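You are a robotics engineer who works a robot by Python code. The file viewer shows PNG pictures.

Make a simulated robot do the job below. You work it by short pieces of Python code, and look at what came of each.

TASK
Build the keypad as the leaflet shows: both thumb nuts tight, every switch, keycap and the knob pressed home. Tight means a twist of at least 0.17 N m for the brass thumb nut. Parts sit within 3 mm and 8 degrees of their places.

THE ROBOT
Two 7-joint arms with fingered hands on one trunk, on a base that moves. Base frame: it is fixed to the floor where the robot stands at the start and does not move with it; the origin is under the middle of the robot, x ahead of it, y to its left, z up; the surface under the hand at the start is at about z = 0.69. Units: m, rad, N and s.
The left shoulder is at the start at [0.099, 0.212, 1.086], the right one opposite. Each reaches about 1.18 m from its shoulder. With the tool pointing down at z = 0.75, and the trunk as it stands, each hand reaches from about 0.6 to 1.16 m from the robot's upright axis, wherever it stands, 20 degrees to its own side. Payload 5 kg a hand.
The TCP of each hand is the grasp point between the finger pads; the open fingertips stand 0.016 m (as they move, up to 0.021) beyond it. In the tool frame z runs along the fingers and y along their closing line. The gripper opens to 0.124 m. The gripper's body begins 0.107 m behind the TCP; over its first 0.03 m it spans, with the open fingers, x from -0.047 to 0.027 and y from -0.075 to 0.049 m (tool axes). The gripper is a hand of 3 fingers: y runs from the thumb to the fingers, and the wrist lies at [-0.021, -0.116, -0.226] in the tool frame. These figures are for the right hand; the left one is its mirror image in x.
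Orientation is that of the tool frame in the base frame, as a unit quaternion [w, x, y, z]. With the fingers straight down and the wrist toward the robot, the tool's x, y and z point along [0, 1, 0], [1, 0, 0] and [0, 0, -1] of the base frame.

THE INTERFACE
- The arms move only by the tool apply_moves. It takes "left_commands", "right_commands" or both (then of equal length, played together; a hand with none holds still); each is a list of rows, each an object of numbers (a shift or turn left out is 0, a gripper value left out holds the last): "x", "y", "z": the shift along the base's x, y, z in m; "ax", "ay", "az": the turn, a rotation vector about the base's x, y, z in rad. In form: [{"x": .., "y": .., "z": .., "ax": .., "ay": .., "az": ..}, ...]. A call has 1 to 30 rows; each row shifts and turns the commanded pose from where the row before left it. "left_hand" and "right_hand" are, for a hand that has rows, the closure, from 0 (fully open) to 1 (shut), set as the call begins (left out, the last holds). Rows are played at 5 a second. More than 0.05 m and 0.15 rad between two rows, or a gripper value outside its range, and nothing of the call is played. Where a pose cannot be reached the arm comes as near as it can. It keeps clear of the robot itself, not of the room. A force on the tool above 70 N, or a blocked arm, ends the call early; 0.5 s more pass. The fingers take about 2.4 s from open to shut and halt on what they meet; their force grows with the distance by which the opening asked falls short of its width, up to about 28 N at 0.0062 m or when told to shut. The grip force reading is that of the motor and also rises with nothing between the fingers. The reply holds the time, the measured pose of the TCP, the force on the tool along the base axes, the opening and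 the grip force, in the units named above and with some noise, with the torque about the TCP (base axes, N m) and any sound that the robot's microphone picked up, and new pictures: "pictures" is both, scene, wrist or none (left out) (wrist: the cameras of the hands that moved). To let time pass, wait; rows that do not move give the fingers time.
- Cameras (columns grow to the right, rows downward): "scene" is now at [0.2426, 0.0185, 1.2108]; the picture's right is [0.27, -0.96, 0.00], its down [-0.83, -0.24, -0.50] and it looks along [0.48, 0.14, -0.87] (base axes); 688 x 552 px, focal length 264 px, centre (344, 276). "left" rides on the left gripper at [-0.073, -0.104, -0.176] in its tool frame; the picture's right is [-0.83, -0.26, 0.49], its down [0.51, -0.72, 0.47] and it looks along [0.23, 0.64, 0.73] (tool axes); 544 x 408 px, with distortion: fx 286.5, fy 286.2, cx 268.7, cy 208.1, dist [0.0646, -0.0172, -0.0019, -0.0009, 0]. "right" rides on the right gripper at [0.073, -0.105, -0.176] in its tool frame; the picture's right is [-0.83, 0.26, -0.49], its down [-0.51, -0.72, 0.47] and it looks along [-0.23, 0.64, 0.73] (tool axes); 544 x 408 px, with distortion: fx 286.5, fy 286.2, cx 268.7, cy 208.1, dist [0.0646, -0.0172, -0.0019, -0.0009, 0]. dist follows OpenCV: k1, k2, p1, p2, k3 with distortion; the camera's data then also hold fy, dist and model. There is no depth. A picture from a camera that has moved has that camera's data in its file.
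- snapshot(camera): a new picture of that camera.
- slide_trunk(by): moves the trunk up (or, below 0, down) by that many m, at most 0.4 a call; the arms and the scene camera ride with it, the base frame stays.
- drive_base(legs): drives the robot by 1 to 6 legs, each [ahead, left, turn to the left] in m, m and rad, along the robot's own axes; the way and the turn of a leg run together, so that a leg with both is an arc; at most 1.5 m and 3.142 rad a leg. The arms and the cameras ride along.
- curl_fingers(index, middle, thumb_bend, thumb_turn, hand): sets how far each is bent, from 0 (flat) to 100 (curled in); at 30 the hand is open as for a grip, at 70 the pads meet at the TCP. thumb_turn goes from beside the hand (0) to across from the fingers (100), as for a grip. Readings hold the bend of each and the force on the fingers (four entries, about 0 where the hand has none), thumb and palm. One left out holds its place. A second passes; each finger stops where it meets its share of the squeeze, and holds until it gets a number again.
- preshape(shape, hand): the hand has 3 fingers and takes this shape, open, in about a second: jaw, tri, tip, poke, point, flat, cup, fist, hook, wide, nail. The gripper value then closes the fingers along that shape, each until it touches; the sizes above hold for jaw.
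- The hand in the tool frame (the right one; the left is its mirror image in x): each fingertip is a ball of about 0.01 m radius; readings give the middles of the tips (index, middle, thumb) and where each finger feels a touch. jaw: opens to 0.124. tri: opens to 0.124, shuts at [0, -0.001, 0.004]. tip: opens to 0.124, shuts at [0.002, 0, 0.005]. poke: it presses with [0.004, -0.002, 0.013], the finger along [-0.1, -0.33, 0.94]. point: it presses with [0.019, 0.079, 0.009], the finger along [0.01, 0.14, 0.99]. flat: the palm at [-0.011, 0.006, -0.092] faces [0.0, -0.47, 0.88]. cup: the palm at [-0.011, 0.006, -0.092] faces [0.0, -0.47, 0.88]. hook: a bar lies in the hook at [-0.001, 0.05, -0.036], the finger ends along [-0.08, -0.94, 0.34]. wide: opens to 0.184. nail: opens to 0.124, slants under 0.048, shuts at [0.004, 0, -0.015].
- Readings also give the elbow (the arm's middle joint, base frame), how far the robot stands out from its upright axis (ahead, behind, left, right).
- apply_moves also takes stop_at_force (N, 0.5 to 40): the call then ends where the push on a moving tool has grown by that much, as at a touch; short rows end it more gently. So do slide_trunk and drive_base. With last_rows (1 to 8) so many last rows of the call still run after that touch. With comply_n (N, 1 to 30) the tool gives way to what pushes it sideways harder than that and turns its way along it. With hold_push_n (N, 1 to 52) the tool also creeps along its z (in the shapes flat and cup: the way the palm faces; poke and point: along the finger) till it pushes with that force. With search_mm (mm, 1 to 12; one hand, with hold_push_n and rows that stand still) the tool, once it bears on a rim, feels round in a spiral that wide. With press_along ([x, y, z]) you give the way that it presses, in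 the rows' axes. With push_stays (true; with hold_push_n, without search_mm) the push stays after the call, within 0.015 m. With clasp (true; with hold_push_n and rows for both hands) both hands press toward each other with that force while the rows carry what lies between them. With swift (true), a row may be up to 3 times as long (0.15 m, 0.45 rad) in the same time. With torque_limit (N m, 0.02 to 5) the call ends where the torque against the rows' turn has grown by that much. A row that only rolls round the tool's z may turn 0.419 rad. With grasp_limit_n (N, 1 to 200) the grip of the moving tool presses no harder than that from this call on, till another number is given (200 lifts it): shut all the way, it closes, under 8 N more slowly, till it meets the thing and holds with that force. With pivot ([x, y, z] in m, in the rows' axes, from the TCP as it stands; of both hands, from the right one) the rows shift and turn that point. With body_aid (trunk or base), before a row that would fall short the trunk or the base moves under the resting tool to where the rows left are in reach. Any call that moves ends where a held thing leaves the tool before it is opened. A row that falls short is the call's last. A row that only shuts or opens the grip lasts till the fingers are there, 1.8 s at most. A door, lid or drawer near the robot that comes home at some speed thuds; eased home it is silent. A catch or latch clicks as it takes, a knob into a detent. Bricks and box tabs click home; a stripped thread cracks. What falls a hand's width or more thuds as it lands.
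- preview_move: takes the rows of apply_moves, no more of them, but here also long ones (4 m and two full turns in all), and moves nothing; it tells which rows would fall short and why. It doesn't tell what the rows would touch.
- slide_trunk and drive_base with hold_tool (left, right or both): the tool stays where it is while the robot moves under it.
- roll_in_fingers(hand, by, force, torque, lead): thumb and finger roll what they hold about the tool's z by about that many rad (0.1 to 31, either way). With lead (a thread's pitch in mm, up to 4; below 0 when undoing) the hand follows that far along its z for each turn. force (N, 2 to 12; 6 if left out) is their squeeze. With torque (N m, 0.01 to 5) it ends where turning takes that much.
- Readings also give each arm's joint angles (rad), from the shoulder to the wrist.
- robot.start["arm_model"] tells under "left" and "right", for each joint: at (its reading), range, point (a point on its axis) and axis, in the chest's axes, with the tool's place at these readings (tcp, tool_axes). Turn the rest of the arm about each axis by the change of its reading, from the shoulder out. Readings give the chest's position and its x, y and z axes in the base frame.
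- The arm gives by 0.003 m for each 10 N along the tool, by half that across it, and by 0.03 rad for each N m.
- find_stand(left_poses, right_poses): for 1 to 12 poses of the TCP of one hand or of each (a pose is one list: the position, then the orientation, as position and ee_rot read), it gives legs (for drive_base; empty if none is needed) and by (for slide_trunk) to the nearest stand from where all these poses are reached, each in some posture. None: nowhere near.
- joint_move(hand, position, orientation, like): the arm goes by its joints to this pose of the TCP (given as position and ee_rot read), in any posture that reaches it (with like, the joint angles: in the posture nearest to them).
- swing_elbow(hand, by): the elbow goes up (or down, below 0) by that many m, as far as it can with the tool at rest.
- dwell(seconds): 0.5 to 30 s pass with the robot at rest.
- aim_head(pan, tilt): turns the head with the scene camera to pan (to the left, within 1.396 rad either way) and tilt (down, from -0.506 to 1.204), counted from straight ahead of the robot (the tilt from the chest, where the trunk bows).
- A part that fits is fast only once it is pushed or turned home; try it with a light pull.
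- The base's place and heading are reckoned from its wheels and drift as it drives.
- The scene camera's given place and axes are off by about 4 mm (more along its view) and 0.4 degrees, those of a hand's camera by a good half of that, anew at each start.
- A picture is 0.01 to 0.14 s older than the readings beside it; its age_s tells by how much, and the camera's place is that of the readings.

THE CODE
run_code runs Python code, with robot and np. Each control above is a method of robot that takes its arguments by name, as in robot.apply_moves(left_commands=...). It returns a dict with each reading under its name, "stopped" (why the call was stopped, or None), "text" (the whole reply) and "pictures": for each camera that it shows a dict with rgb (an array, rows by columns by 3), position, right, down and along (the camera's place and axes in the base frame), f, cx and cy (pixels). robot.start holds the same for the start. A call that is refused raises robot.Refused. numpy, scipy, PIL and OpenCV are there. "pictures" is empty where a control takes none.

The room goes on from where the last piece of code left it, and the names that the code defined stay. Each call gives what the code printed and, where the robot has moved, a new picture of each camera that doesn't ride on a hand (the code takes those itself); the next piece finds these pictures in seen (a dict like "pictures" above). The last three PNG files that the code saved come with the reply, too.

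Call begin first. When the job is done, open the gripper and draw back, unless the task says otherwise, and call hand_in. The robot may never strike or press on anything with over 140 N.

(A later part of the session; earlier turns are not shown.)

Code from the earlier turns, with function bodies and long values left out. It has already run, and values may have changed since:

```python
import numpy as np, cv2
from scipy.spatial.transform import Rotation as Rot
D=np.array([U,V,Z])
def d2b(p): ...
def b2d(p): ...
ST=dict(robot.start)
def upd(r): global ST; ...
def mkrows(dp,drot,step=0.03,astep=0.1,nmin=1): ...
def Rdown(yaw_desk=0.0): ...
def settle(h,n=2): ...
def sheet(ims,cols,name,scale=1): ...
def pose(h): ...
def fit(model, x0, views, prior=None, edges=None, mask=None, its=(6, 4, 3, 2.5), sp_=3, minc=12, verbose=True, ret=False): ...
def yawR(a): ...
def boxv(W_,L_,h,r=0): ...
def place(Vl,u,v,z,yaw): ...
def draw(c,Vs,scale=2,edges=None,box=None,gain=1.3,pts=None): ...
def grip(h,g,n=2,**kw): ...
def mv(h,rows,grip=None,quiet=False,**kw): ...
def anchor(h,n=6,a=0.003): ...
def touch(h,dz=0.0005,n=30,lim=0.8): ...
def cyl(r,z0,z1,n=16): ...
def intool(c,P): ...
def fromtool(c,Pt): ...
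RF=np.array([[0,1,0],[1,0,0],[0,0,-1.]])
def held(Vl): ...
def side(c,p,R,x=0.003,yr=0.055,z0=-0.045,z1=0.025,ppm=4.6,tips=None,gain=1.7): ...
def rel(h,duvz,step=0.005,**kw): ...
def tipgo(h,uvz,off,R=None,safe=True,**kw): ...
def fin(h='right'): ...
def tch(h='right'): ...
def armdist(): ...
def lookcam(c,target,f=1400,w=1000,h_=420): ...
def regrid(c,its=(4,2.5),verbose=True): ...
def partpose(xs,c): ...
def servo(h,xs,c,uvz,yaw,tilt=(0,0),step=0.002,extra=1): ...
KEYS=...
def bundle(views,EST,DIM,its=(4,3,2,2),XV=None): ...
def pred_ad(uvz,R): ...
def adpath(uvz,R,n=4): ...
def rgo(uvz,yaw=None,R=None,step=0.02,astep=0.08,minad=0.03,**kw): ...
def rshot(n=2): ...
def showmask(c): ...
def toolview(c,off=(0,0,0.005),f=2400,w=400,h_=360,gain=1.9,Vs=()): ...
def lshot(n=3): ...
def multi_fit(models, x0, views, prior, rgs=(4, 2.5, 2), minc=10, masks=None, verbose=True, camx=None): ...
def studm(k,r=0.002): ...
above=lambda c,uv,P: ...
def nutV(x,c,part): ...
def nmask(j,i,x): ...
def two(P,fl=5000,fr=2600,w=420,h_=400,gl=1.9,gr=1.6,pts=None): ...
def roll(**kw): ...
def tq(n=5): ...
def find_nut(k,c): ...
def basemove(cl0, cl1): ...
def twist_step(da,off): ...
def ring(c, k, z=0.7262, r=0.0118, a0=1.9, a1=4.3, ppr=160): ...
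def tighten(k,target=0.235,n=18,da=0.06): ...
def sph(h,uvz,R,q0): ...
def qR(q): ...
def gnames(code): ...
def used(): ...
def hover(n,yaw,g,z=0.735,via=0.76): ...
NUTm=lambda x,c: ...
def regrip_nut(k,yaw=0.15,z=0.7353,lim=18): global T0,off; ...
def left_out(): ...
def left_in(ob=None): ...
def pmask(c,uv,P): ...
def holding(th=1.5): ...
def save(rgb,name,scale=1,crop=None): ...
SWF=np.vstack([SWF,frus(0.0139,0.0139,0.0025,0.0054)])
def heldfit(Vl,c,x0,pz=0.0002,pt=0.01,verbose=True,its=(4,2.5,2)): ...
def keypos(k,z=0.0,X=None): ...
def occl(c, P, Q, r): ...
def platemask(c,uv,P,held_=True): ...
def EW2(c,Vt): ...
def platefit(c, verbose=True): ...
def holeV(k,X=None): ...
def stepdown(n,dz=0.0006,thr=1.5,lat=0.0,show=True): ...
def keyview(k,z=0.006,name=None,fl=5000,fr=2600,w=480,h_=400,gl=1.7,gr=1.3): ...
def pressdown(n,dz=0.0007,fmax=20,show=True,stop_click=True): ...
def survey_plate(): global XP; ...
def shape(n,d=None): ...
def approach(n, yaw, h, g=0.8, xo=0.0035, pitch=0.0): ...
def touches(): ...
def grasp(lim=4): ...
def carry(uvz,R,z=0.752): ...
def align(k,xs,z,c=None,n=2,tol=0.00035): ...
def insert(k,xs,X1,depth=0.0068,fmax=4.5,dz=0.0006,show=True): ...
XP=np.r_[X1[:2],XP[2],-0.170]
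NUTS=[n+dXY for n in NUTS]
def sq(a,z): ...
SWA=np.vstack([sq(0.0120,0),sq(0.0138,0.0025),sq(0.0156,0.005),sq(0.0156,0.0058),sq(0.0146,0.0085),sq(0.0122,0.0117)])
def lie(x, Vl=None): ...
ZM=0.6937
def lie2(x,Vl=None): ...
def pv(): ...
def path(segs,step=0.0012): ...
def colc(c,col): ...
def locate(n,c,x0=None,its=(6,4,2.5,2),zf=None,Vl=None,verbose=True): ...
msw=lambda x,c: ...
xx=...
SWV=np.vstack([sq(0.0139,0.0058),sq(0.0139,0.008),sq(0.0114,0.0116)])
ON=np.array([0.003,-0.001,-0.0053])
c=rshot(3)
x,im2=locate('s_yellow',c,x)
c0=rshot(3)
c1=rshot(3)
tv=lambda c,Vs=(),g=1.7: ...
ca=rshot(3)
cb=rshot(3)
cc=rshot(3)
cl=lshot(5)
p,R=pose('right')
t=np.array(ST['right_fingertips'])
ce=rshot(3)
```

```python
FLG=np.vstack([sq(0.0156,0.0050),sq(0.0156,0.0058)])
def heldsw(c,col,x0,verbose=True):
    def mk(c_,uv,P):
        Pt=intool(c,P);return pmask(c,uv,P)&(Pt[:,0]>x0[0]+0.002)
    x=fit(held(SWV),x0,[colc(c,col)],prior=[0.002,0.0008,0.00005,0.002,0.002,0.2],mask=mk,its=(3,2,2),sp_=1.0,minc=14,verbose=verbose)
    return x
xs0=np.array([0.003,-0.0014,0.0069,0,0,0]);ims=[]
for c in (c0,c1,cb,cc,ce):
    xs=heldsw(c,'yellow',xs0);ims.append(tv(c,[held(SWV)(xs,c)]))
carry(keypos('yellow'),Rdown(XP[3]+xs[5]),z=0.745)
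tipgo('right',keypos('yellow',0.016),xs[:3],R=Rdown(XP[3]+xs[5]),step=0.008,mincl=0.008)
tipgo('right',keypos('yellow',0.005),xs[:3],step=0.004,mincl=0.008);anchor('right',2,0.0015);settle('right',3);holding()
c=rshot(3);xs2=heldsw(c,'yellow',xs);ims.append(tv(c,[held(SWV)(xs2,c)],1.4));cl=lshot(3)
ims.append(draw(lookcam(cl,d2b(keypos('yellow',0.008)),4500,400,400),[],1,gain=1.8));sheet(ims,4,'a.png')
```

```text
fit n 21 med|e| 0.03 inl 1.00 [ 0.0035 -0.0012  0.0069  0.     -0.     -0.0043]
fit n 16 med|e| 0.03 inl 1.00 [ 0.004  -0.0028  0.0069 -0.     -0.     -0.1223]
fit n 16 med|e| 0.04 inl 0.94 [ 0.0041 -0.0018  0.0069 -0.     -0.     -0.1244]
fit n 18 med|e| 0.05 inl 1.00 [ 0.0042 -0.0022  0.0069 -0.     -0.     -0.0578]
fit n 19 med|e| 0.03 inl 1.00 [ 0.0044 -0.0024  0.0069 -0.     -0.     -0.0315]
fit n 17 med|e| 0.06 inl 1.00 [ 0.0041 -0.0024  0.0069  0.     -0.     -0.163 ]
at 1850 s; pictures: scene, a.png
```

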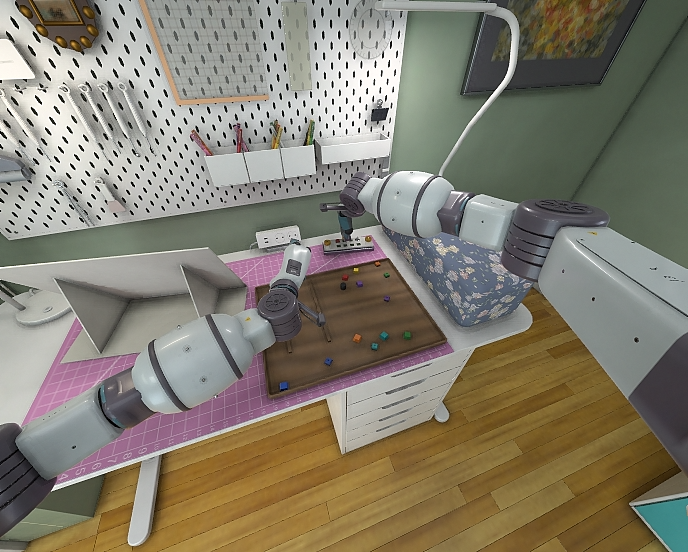

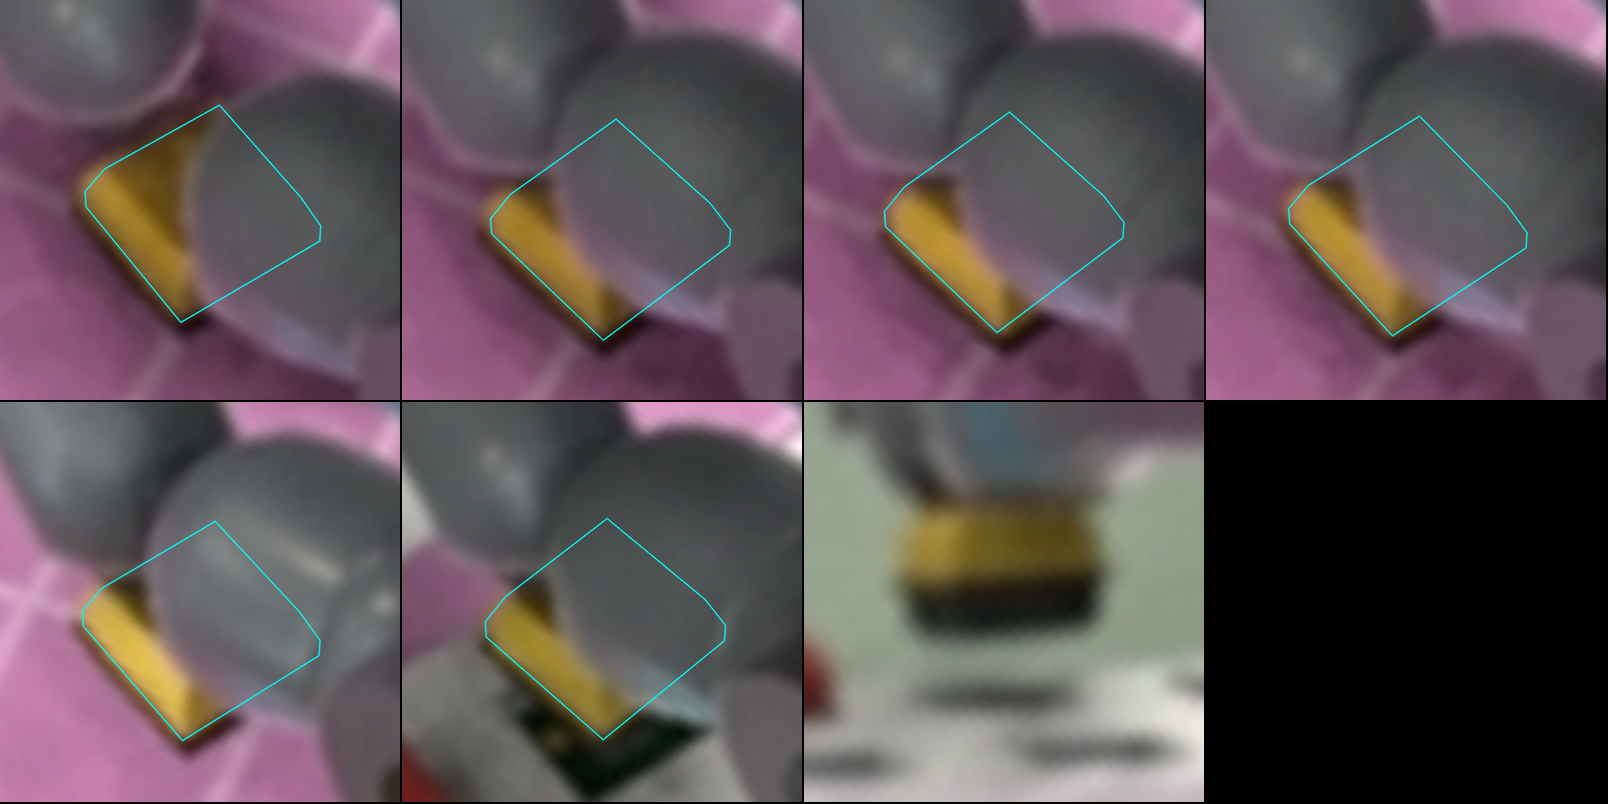

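```python
def align(k,xs,z,n=3,tol=0.00035,meas=None):
    for i in range(n+1):
        c=rshot(3);X1=platefit(c,False)
        if meas: xs=meas(c,xs)
        e=b2d(fromtool(c,xs[:3]))-keypos(k,z,X1);pc,Rc=partpose(xs,c);Rt_=D.T@yawR(X1[3]);dR=Rt_@Rc.T;dr=Rot.from_matrix(dR).as_rotvec()
        print('  align err',(e*1000).round(2),'rot',b2d(dr).round(3),'xs',(xs[[0,1,2,5]]*1000).round(1))
        if i==n or (i and np.abs(e[:2]).max()<tol and abs(e[2])<0.0007 and abs(dr[2])<0.04): break
        p,R=c['tool'];pn=d2b(keypos(k,z,X1))-dR@(pc-p)
        if np.linalg.norm(dr)<0.025: dr=np.zeros(3);pn=p-d2b(e)
        mv('right',mkrows(pn-p,dr,0.002,0.03)+[dict(x=0)]*3);holding()
    return c,X1,xs
c,X1,xs=align('yellow',xs2,0.002,meas=lambda c,x:heldsw(c,'yellow',np.r_[x[0],-0.0022,x[2:]],False))
im0=tv(c,[held(SWV)(xs,c),holeV('yellow',X1)],1.5)
sn,zf=insert('yellow',xs,X1,depth=0.009,fmax=5.5);tch();c=rshot(2);cl=lshot(3)
sheet([im0,tv(c,g=1.4),draw(lookcam(cl,d2b(keypos('yellow',0.008)),4500,400,400),[],1,gain=1.8)],3,'a.png')
```

```text
align err [ 0.25 -0.02  3.04] rot [ 0.001  0.    -0.151] xs [   4.2   -2.3    6.9 -177.2]
  align err [ 0.3  -1.41 -0.14] rot [ 0.001 -0.    -0.   ] xs [   4.1   -2.2    6.9 -179.4]
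  align err [-0.28  0.   -0.29] rot [ 0.001 -0.     0.003] xs [   4.2   -2.2    6.9 -176.4]
  foot z 1.9 [-0.4 -0.2  0.3] [3.5 3.6]
  foot z 1.3 [ 0.1 -0.2  0.2] [3.5 3.5]
  foot z 0.7 [0.4 0.2 0.1] [3.4 3.5]
  foot z 0.1 [ 0.1 -0.   0.2] [3.9 4.1]
  foot z -0.5 [ 0.  -0.2  0.3] [3.8 4. ]
  foot z -1.1 [-0.2 -0.5  1.8] [4.3 4.3]
   ['right_touch: [[0.005, 0.0008, -0.0056], -, [0.0035, -0.0016, -0.0064]]']
at 1859 s; pictures: scene, a.png
```

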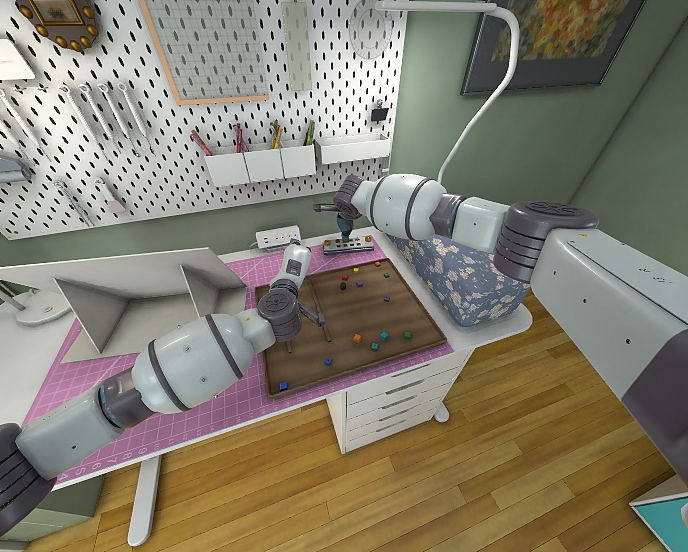

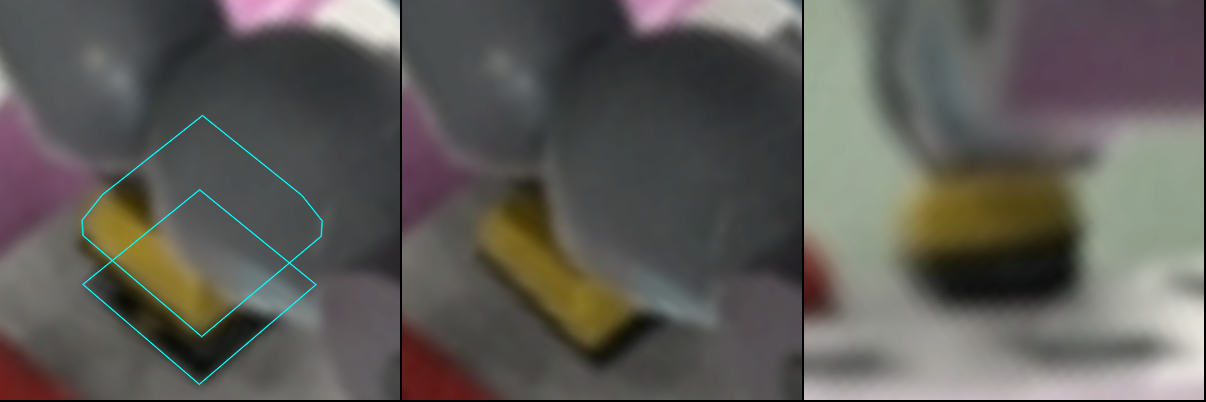

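```python
rel('right',[0,0,0.005],0.0015);settle('right',3);holding();fin();tch()
c=rshot(4);cl=lshot(5);X1=platefit(c);cg=regrid(c);X2=platefit(cg)
PLV=boxv(0.056,0.176,0.005,0.004)
def nutVs(k): return place(cyl(0.0117,0.004,0.013,16),NUTS[k][0],NUTS[k][1],0.7183,0)
def swVs(k,X=None): return place(SWV-[0,0,0.005],*keypos(k,0,X),(XP if X is None else X)[3])
v=lookcam(cl,d2b([XP[0],XP[1],0.722]),3200,1700,420)
save(draw(v,[place(PLV,*X2[:4]),nutVs(0),nutVs(1),swVs('red',X2)]+[holeV(k,X2) for k in KEYS if k!='red']+[held(SWV)(xs,cg),held(SWF)(xs,cg)],1,gain=1.7),'a.png')
save(draw(v,[],1,gain=1.7),'b.png');save(tv(c,g=1.6),'c.png')
```

```text
gap 0.0 ff [3.3, 0.0, 0.1, 0.0, 3.3, 0.0] tips [[6.3, 7.9, -14.6], [4.0, -9.4, -15.9]] z 0.7285 F [0.5, -0.5, 0.6] grip 4.0 t 1860.7
   ['right_touch: [[0.0051, 0.0005, -0.0063], -, [0.0045, -0.0023, -0.0062]]']
fit n 54 med|e| 0.11 inl 1.00 [ 0.8286 -0.1851  0.7191 -0.1733]
  regrid n 102 tool shift [-0.14 -0.06 -0.41] rot [-4.2  2.1  3.7]
fit n 54 med|e| 0.07 inl 1.00 [ 0.8283 -0.1851  0.719  -0.1687]
at 1861 s; pictures: scene, a.png, b.png, c.png
```

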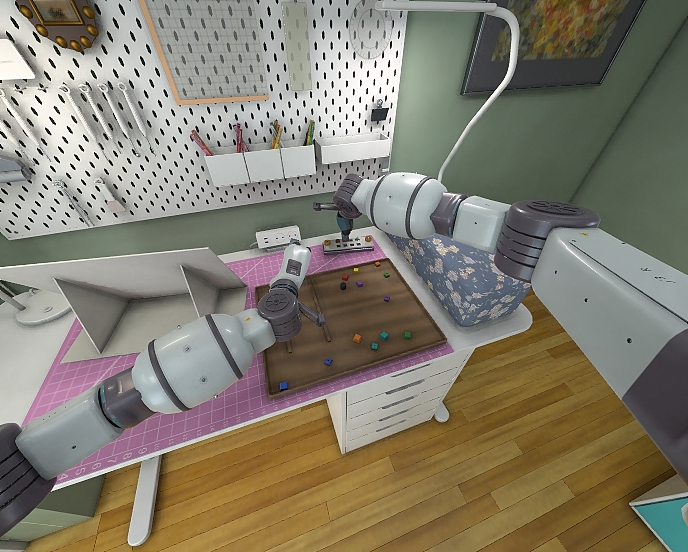

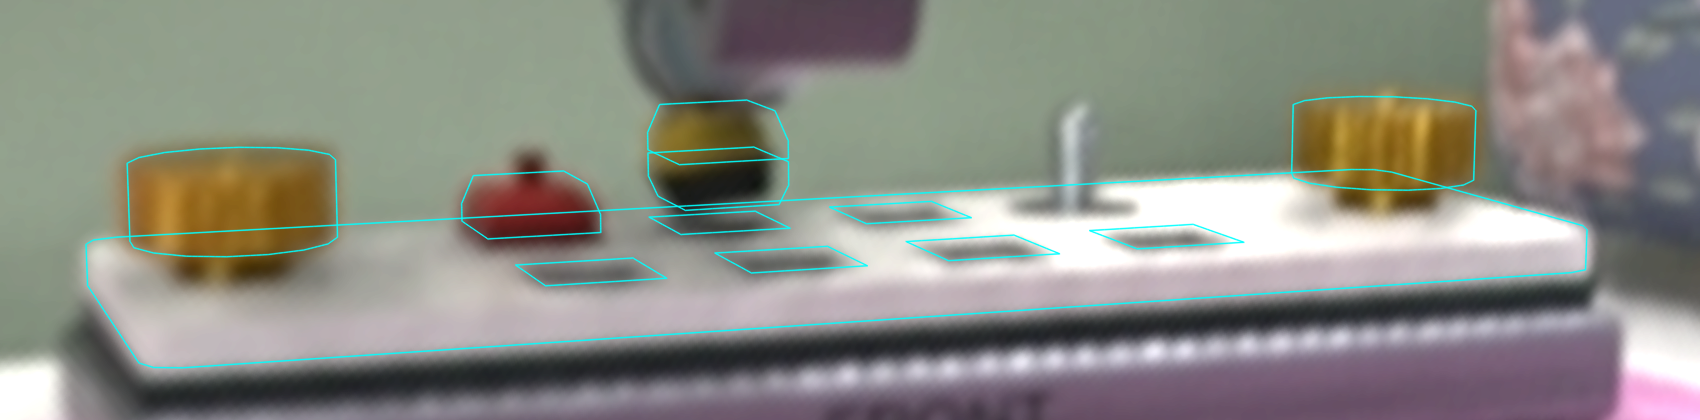

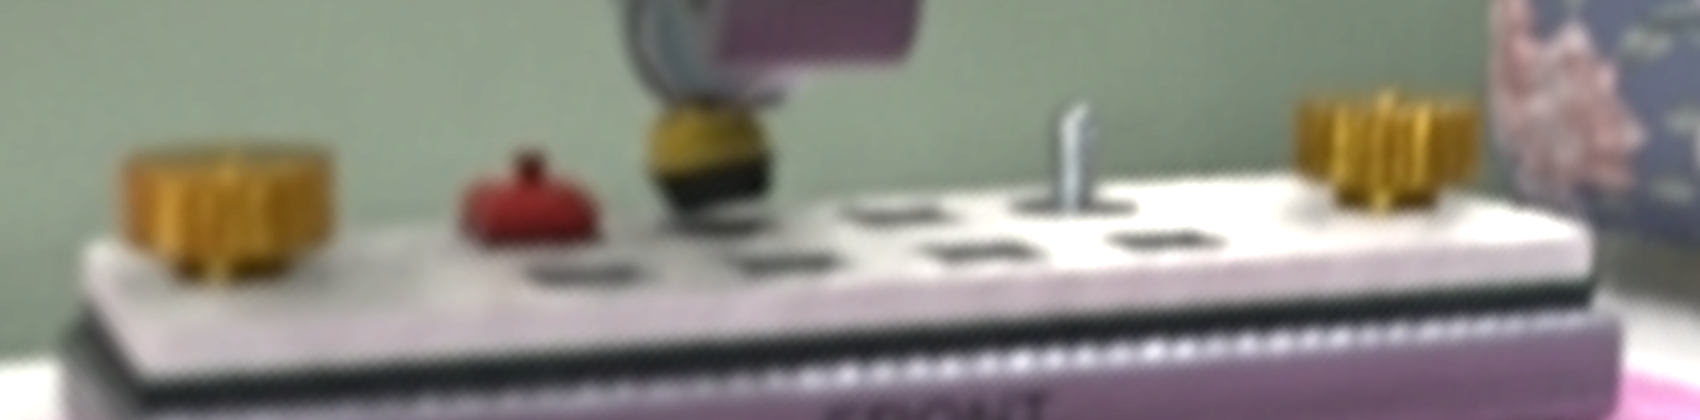

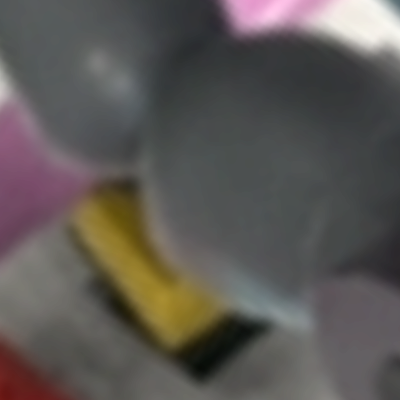

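```python
def stereo_sw(c,cl,col,x0,prior=(0.002,0.002,0.002,0.15,0.15,0.2),verbose=True):
    cRc=colc(c,col);cLc_=colc(cl,col);mS=lambda x:held(SWV)(x,c);mA=lambda x:held(SWA[:16])(x,c)
    def masks(j,i,x):
        loc=lambda P:Rot.from_rotvec(x[3:6]).inv().apply(intool(c,P)-x[:3])@RF
        if i==0: return (lambda c_,uv,P:pmask(c,uv,P)) if j==0 else None
        if i==1: return (lambda c_,uv,P:loc(P)[:,2]<0.0105) if j==0 else None
        if i==2: return (lambda c_,uv,P:(loc(P)[:,2]<0.0049)&(P[:,2]>0.7215)) if j==1 else None
    return multi_fit([mS,mA],x0,[cRc,cLc_,cl],prior,rgs=(3,2,2,1.5),minc=12,masks=masks,verbose=verbose)
xq=stereo_sw(cg,cl,'yellow',np.array([0.0045,-0.002,0.008,0,0.2,0.1]));xq2=stereo_sw(cg,cl,'yellow',np.array([0.0045,-0.002,0.008,0,-0.2,0.1]))
def show_sw(x,c,cl,k,X=None):
    Vs=[held(SWV)(x,c),held(SWF)(x,c),holeV(k,X)];P=fromtool(c,x[:3]-[0,0,0.005])
    return [draw(lookcam(c,P,3000,450,450),Vs,1,gain=1.6),draw(lookcam(cl,P,6000,450,450),Vs,1,gain=1.8)]
sheet(show_sw(xq,cg,cl,'yellow',X2)+show_sw(xq2,cg,cl,'yellow',X2),4,'a.png')
for x in (xq,xq2):
    print(((b2d(held(sq(0.012,0))(x,cg))-keypos('yellow',0,X2))@yawR(X2[3])*1000).round(1))
```

```text
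mfit [(0, 0, 13), (0, 1, 11), (1, 2, 8)] med 0.11 [   5.08   -1.01    5.1  -274.39 -116.08  -36.41]
mfit [(0, 0, 13), (0, 1, 11), (1, 2, 8)] med 0.10 [   4.95   -0.99    5.05 -279.65 -135.99  -29.63]
[[ 7.4  6.1  5.5]
 [ 5.6 -5.6  7.1]
 [-5.9 -4.2  3.8]
 [-4.   7.5  2.3]]
[[ 7.5  5.9  5.5]
 [ 5.5 -5.8  7.2]
 [-5.9 -4.3  4. ]
 [-4.   7.4  2.2]]
at 1861 s; pictures: a.png
```

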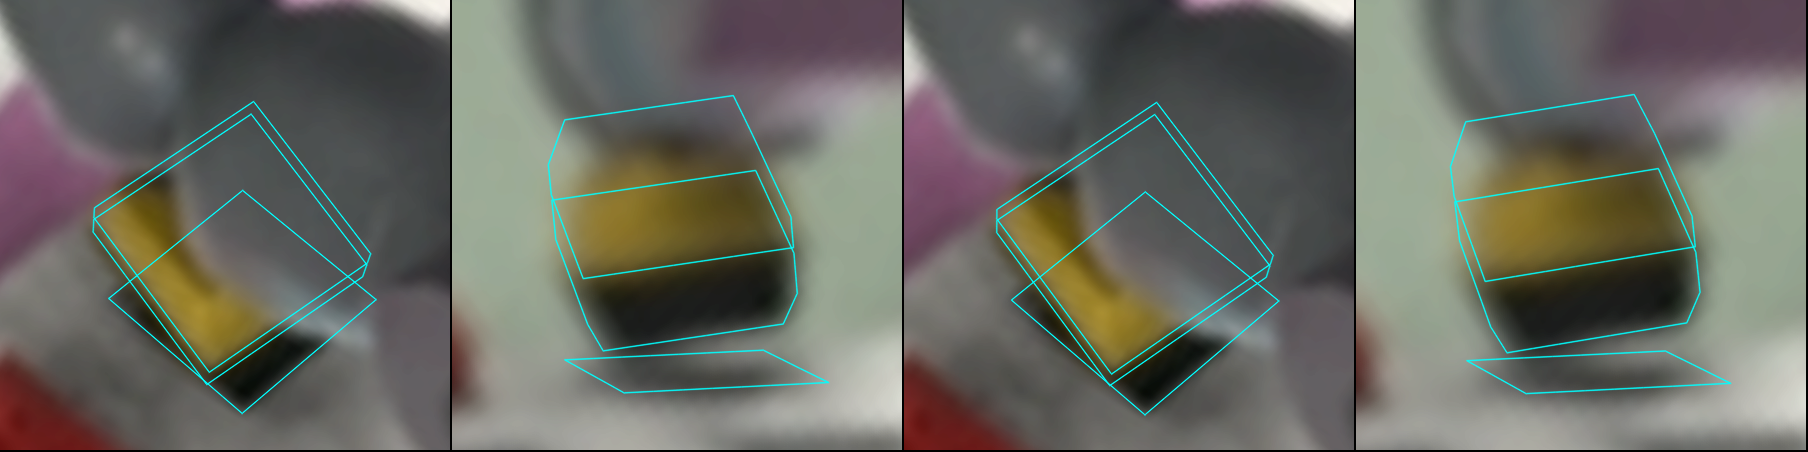

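```python
def hang(y):
    # y: pinch point in the tool (3), rotation (3), stem height of the pinch
    return np.r_[y[:3]-Rot.from_rotvec(y[3:6]).apply(np.array([0,0,y[6]])@RF.T),y[3:6]]
def stereo_hang(c,cl,col,y0,prior=(0.0005,0.0005,0.0004,0.1,0.15,0.2,0.0004),verbose=True):
    cRc=colc(c,col);cLc_=colc(cl,col);mS=lambda y:held(SWV)(hang(y),c);mA=lambda y:held(SWA[:16])(hang(y),c)
    def masks(j,i,y):
        x=hang(y);loc=lambda P:Rot.from_rotvec(x[3:6]).inv().apply(intool(c,P)-x[:3])@RF
        if i==0: return (lambda c_,uv,P:pmask(c,uv,P)) if j==0 else None
        if i==1: return (lambda c_,uv,P:loc(P)[:,2]<0.0114) if j==0 else None
        if i==2: return (lambda c_,uv,P:(loc(P)[:,2]<0.0049)&(P[:,2]>0.7205)) if j==1 else None
    return multi_fit([mS,mA],y0,[cRc,cLc_,cl],prior,rgs=(2.5,2,1.5),minc=12,masks=masks,verbose=verbose)
ims=[]
for r0 in ([0,-0.15,0.15],[0,0,0]):
    yq=stereo_hang(cg,cl,'yellow',np.array([0.0048,-0.0015,-0.0063,*r0,0.0148]));xq=hang(yq);ims+=show_sw(xq,cg,cl,'yellow',X2)
    print(xq,((b2d(held(sq(0.012,0))(xq,cg))-keypos('yellow',0,X2))@yawR(X2[3])*1000).round(1))
sheet(ims,4,'a.png')
```

```text
mfit [(0, 0, 13), (0, 1, 12), (1, 2, 8)] med 0.16 [   6.09   -2.66   -6.91   -8.95 -108.11   21.89   13.87]
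[ 0.0046 -0.0025  0.0069 -0.009  -0.1081  0.0219] [[ 6.2  5.4  2.3]
 [ 3.9 -6.3  3.7]
 [-7.9 -3.9  3.5]
 [-5.5  7.8  2.2]]
mfit [(0, 0, 13), (0, 1, 12), (1, 2, 9)] med 0.18 [   6.09   -2.58   -6.9     3.2  -110.93   26.94   13.94]
[ 0.0045 -0.0026  0.007   0.0032 -0.1109  0.0269] [[ 6.2  5.3  2.1]
 [ 3.7 -6.3  3.5]
 [-8.  -3.9  3.6]
 [-5.6  7.8  2.1]]
at 1861 s; pictures: a.png
```

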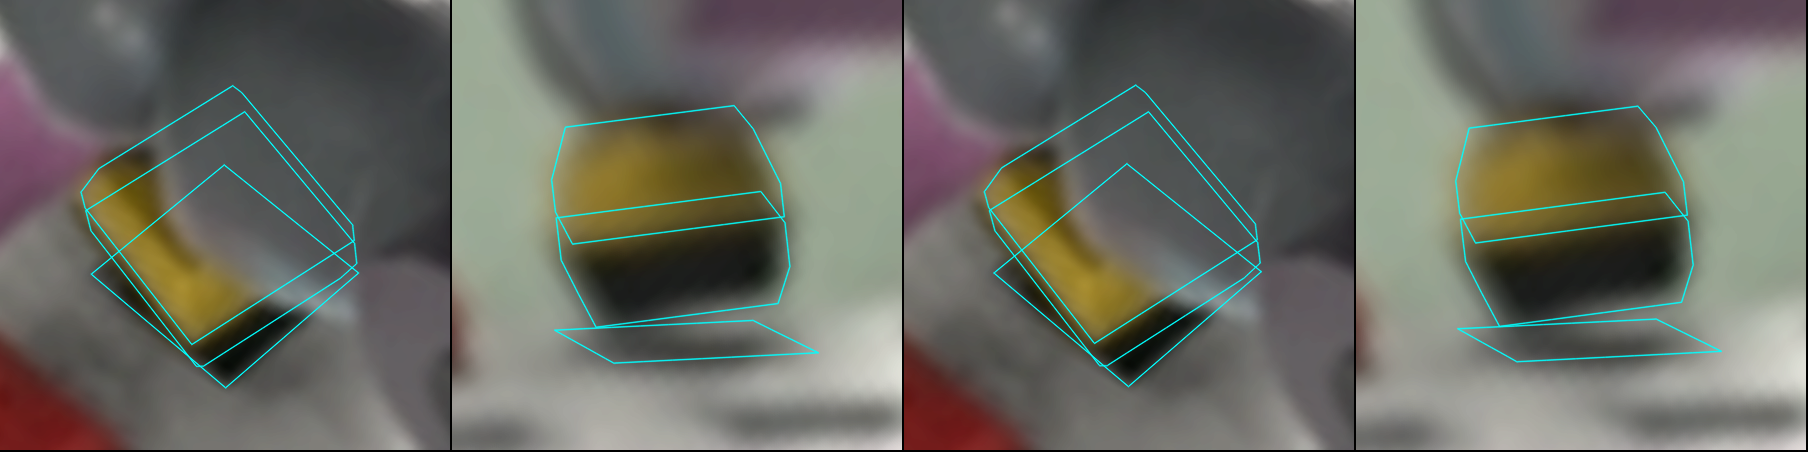

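```python
def meas2(col,k,y0,prior=(0.0007,0.0007,0.0004,0.06,0.1,0.15,0.0004),show=True):
    c=rshot(3);cl=lshot(4);cg=regrid(c,verbose=False);X2=platefit(cg,False)
    y=stereo_hang(cg,cl,col,y0,prior,verbose=False);x=hang(y)
    pc,Rc=partpose(x,cg);dR=D.T@yawR(X2[3])@Rc.T;dr=Rot.from_matrix(dR).as_rotvec();e=b2d(pc)-keypos(k,0,X2)
    print('  foot-hole',(e*1000).round(2),'rot needed',b2d(dr).round(3),'in hand',(x*1000).round(1))
    return y,x,cg,X2,show_sw(x,cg,cl,k,X2)
servo('right',xq,cg,keypos('yellow',0.0028,X2),X2[3],step=0.002,extra=3);holding();fin();tch()
yq,xq,cg,X2,ims=meas2('yellow','yellow',yq);sheet(ims,2,'a.png')
```

```text
servo [ 1.68 -1.33 -0.6 ] [113.5 -33.6 204.7]
  gap 0.0 ff [3.4, 0.1, 0.0, 0.0, 3.2, 0.1] tips [[6.3, 7.9, -14.6], [4.0, -9.4, -15.9]] z 0.7272 F [0.4, -0.2, 0.2] grip 3.9 t 1863.8
   ['right_touch: [[0.0048, 0.0014, -0.0072], -, [0.0051, -0.0031, -0.0065]]']
  foot-hole [0.89 0.45 3.25] rot needed [0.021 0.039 0.035] in hand [   4.6   -2.3    6.7  -40.6 -128.    61.7]
at 1864 s; pictures: scene, a.png
```

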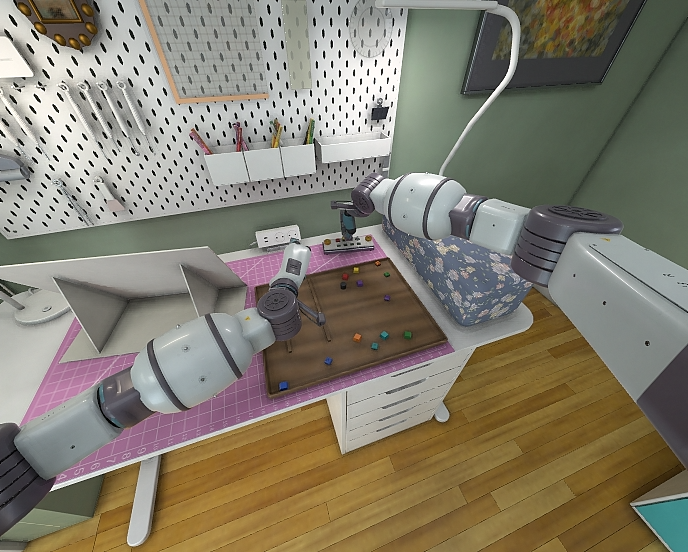

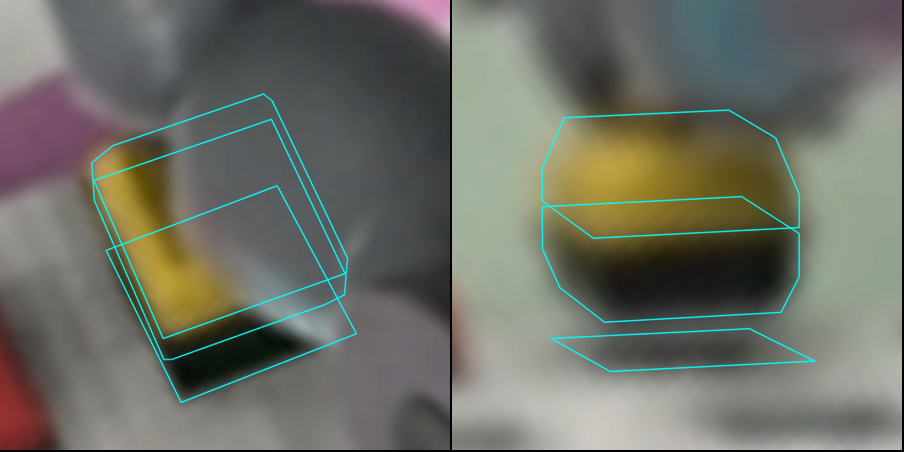

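```python
rel('right',[-0.0008,-0.0005,-0.001]);settle('right',3)
yq,xq,cg,X2,ims=meas2('yellow','yellow',yq)
e=b2d(partpose(xq,cg)[0])-keypos('yellow',0,X2)
if np.abs(e[:2]).max()>0.0004: rel('right',[-e[0]*0.8,-e[1]*0.8,0])
sn,zf=insert('yellow',xq,X2,depth=0.009,fmax=5.5);tch();c=rshot(2);cl=lshot(3)
sheet(ims+[tv(c,g=1.4),draw(lookcam(cl,d2b(keypos('yellow',0.008)),4500,400,400),[],1,gain=1.8)],4,'a.png')
```

```text
foot-hole [-0.16 -0.25  2.11] rot needed [0.014 0.062 0.036] in hand [   4.7   -2.     7.   -62.7 -117.4   60.9]
  foot z 1.7 [-0.   0.2 -0.3] [3.3 3.2]
  foot z 1.1 [ 0.4  0.1 -0.1] [3.1 2.8]
  foot z 0.5 [ 0.3 -0.1  0. ] [3.  2.7]
  foot z -0.2 [ 0.  -0.2  0.3] [2.8 2.5]
  foot z -0.8 [ 0.  -0.   0.2] [2.8 2.9]
  foot z -1.4 [ 0.1 -1.1  1.9] [3.6 3.7]
   ['right_touch: [[0.006, 0.0011, -0.0072], -, [0.0051, -0.0024, -0.0067]]']
at 1872 s; pictures: scene, a.png
```

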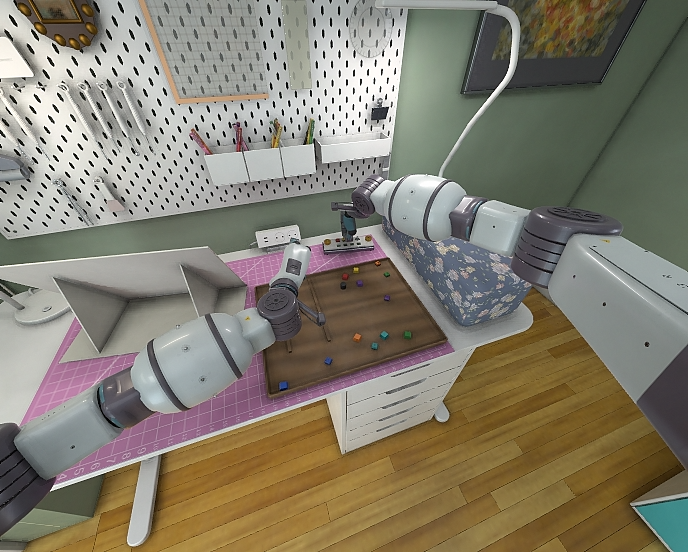

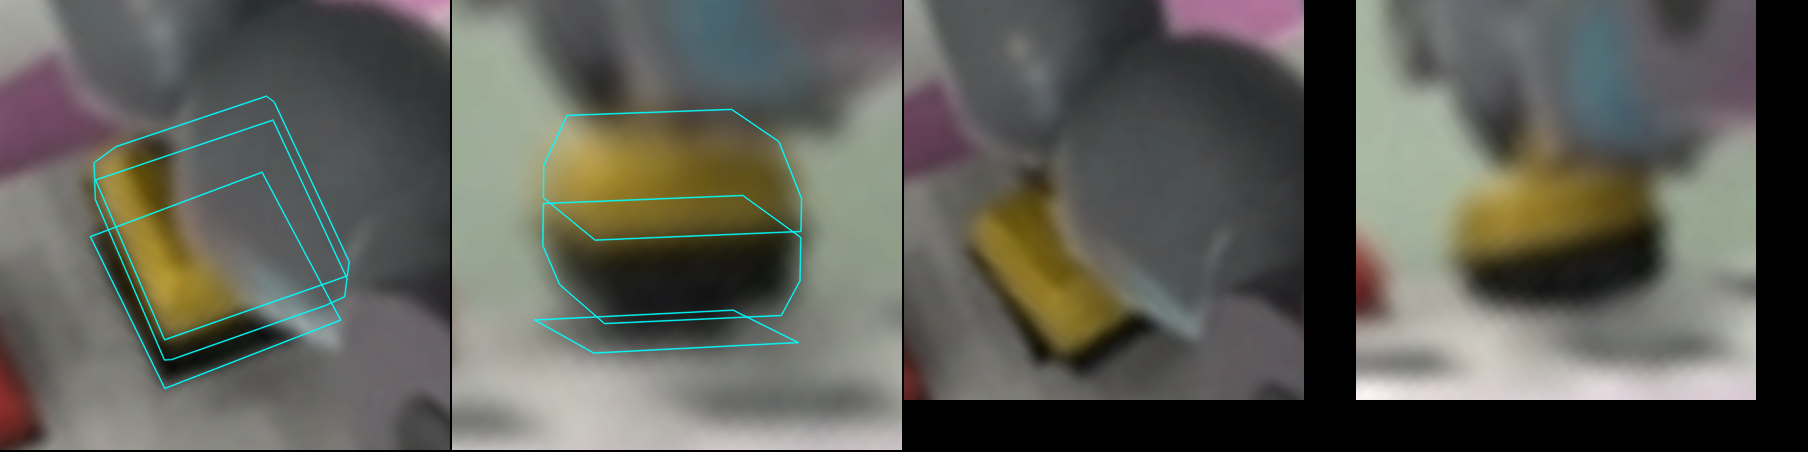

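```python
c=rshot(4);cl=lshot(5);cg=regrid(c);X2=platefit(cg);ims=[]
for r0 in ([0,-0.35,0.1],[0.1,-0.3,-0.1]):
    y_=stereo_hang(cg,cl,'yellow',np.array([0.0062,-0.0015,-0.007,*r0,0.0145]),prior=(0.001,0.001,0.0005,0.1,0.15,0.2,0.0007));x_=hang(y_);ims+=show_sw(x_,cg,cl,'yellow',X2)
    print(x_,((b2d(held(np.vstack([sq(0.012,0),sq(0.0139,0.0025)]))(x_,cg))-keypos('yellow',0,X2))@yawR(X2[3])*1000).round(1))
sheet(ims,4,'a.png');P=d2b(keypos('yellow',0.004,X2))
sheet([draw(lookcam(cg,P,3000,600,500),[],1,gain=2.2),draw(lookcam(cl,P,6000,700,500),[],1,gain=2.0)],2,'b.png')
```

```text
regrid n 115 tool shift [-0.04 -0.02  0.64] rot [-1.7  0.3  4.5]
fit n 79 med|e| 0.08 inl 1.00 [ 0.8284 -0.1853  0.7187 -0.1699]
mfit [(0, 0, 16), (0, 1, 11), (1, 2, 1)] med 0.10 [   7.62   -2.31   -6.95  180.65 -217.95 -109.86   14.55]
[ 0.0044 -0.0047  0.007   0.1807 -0.218  -0.1099] [[  2.1   5.9  -2.5]
 [  4.   -5.9  -1.4]
 [ -7.7  -7.5   0.7]
 [ -9.6   4.3  -0.4]
 [  3.3   7.3  -0.3]
 [  5.5  -6.4   1. ]
 [ -8.1  -8.3   3.4]
 [-10.3   5.4   2.1]]
mfit [(0, 0, 16), (0, 1, 11), (1, 2, 1)] med 0.07 [   7.65   -2.28   -6.95  186.74 -221.34 -113.41   14.55]
[ 0.0043 -0.0048  0.007   0.1867 -0.2213 -0.1134] [[  2.    5.9  -2.5]
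 [  4.   -5.9  -1.4]
 [ -7.7  -7.6   0.8]
 [ -9.7   4.2  -0.4]
 [  3.2   7.3  -0.4]
 [  5.4  -6.4   1. ]
 [ -8.1  -8.3   3.5]
 [-10.3   5.3   2.1]]
at 1872 s; pictures: a.png, b.png
```

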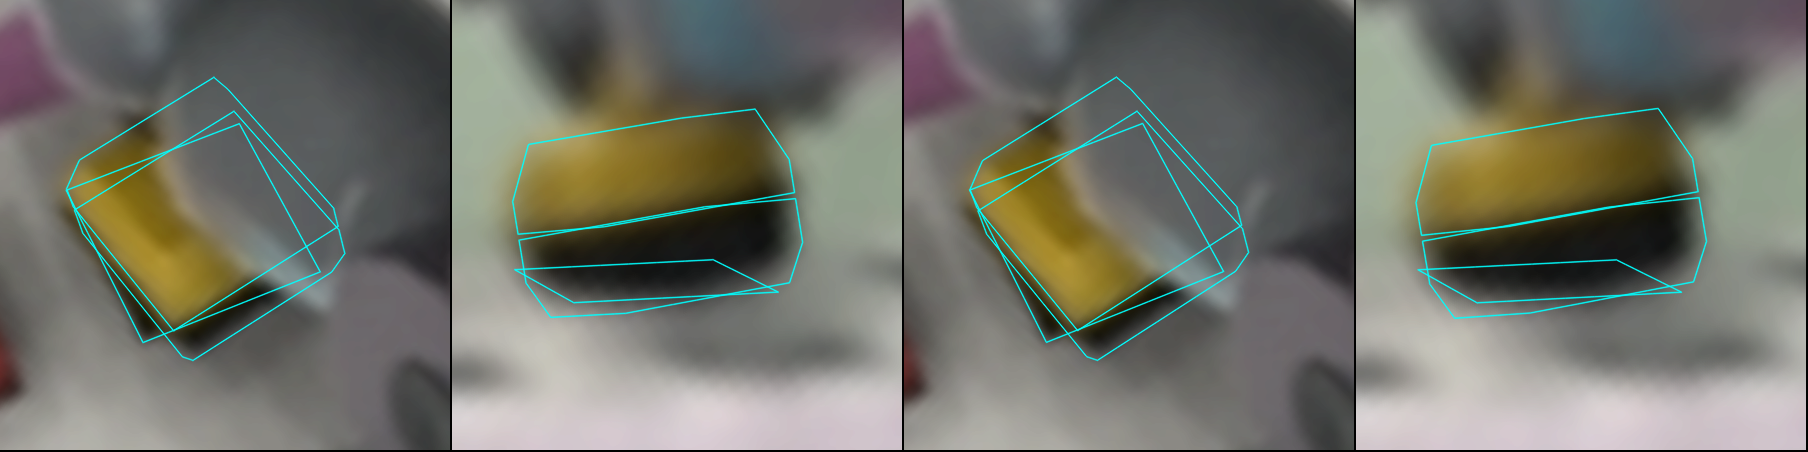

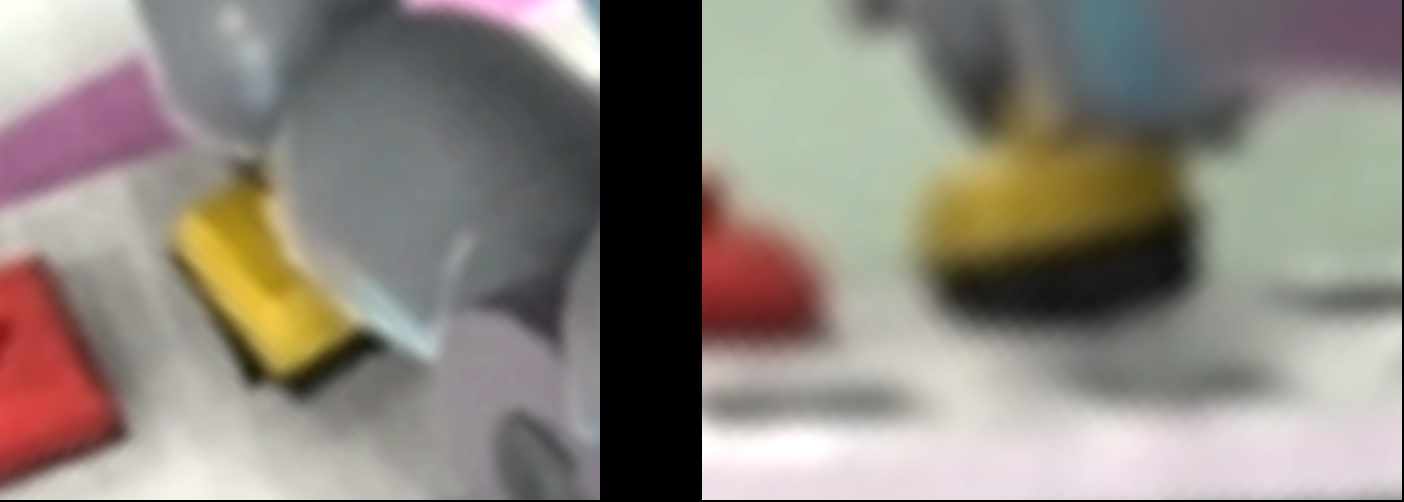

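```python
def st(d=(0,0,0),dyaw=0.0,piv=(0.005,-0.002,0)):
    p,R=pose('right');q=p+R@np.array(piv);dR=Rot.from_rotvec([0,0,dyaw]).as_matrix();pn=q+dR@(p-q)+d2b(yawR(XP[3])@np.array(d,float))
    r=mv('right',mkrows(pn-p,np.array([0,0,dyaw]),0.001,0.04)+[dict(z=0)]*4);F=b2d(np.array(ST['right_mean force']));print('  z %.4f'%pose('right')[0][2],F.round(1),np.array(ST['right_finger forces'])[[0,4]]);return F
def lk(k):
    c=rshot(2);cl=lshot(3);P=d2b(keypos(k,0.005));return [draw(lookcam(c,P,2400,380,340),[],1,gain=2.0),draw(lookcam(cl,P,4800,420,340),[],1,gain=1.9)]
st((0,0,0.001));ims=lk('yellow')
st((0.0012,0,0),-0.07);st((0.0012,0,0),-0.06);ims+=lk('yellow')
st((0.0007,0,-0.0005));ims+=lk('yellow');sheet(ims,4,'a.png');tch()
```

```text
z 0.7246 [-0.1 -0.4  0.6] [2.8 3.1]
  z 0.7247 [ 0.  0. -0.] [3. 3.]
  z 0.7247 [-0.1 -0.   0. ] [3.6 3.7]
  z 0.7241 [ 0.2 -0.1  0.1] [3. 3.]
   ['right_touch: [[0.0083, 0.0004, -0.006], -, [0.0066, -0.0025, -0.0082]]']
at 1877 s; pictures: scene, a.png
```

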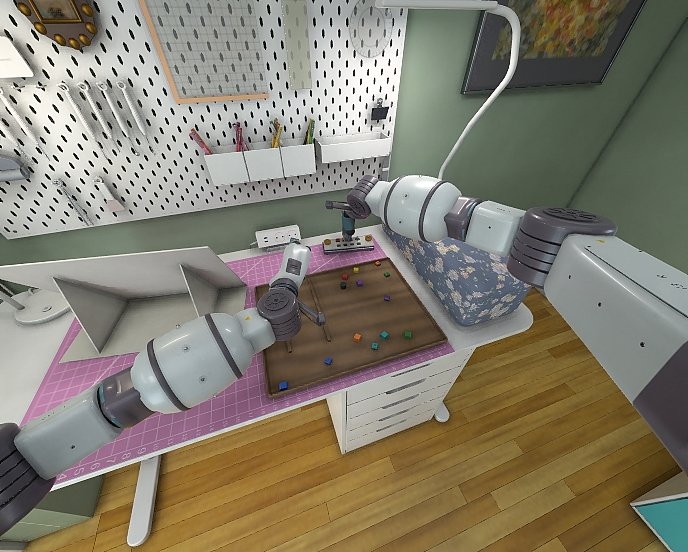

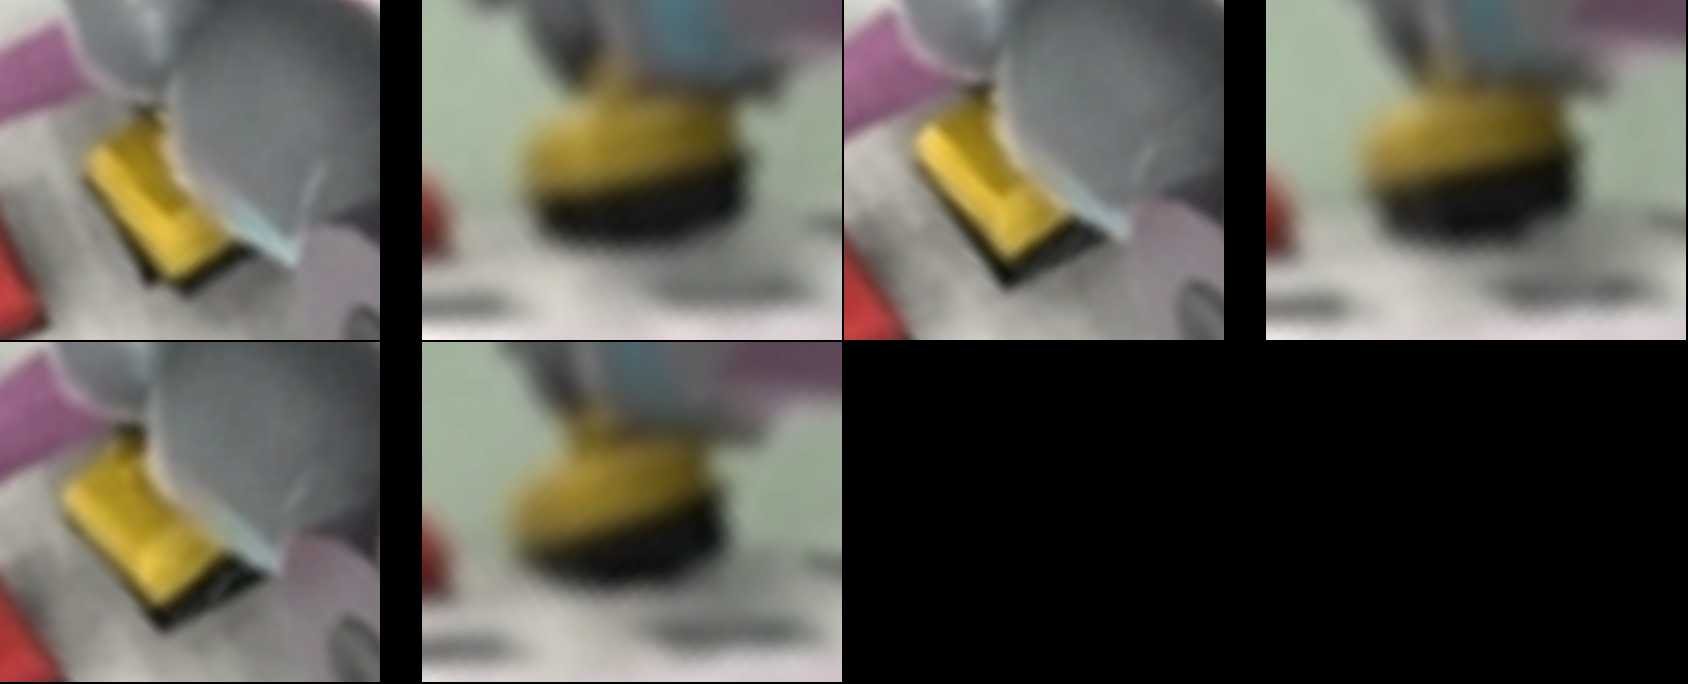

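```python
c=rshot(4);cl=lshot(5);cg=regrid(c);X2=platefit(cg);ims=[]
for r0 in ([0.2,-0.4,-0.1],[0.0,-0.45,0.1]):
    y_=stereo_hang(cg,cl,'yellow',np.array([0.0095,-0.0018,-0.007,*r0,0.0145]),prior=(0.001,0.001,0.0005,0.1,0.15,0.2,0.0007));x_=hang(y_);ims+=show_sw(x_,cg,cl,'yellow',X2)
    print(x_,((b2d(held(np.vstack([sq(0.012,0),sq(0.0139,0.0025),[[0,0,0.0145]]]))(x_,cg))-keypos('yellow',0,X2))@yawR(X2[3])*1000).round(1))
sheet(ims,4,'a.png')
```

```text
regrid n 94 tool shift [ 0.29 -0.04 -0.47] rot [-0.7  0.8  7.1]
fit n 85 med|e| 0.09 inl 0.98 [ 0.8285 -0.1853  0.7188 -0.1687]
mfit [(0, 0, 17), (0, 1, 11), (1, 2, 1)] med 0.10 [   9.27   -2.73   -6.96  222.14 -325.04 -160.19   14.67]
[ 0.0044 -0.0055  0.0066  0.2221 -0.325  -0.1602] [[ 5.1  5.5 -3.7]
 [ 6.2 -6.2 -1.5]
 [-5.5 -6.8  1.2]
 [-6.6  4.9 -1.1]
 [ 6.4  7.  -1.7]
 [ 7.7 -6.6  0.9]
 [-5.8 -7.3  4. ]
 [-7.1  6.3  1.3]
 [ 2.8  2.3 12.6]]
mfit [(0, 0, 18), (0, 1, 11), (1, 2, 1)] med 0.09 [   9.33   -2.71   -6.94  226.03 -334.06 -155.88   14.71]
[ 0.0043 -0.0056  0.0066  0.226  -0.3341 -0.1559] [[ 5.   5.4 -3.8]
 [ 6.1 -6.3 -1.5]
 [-5.5 -6.8  1.3]
 [-6.6  4.9 -1.1]
 [ 6.4  6.9 -1.9]
 [ 7.7 -6.6  0.9]
 [-5.9 -7.3  4. ]
 [-7.1  6.3  1.3]
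 [ 2.8  2.4 12.5]]
at 1877 s; pictures: a.png
```

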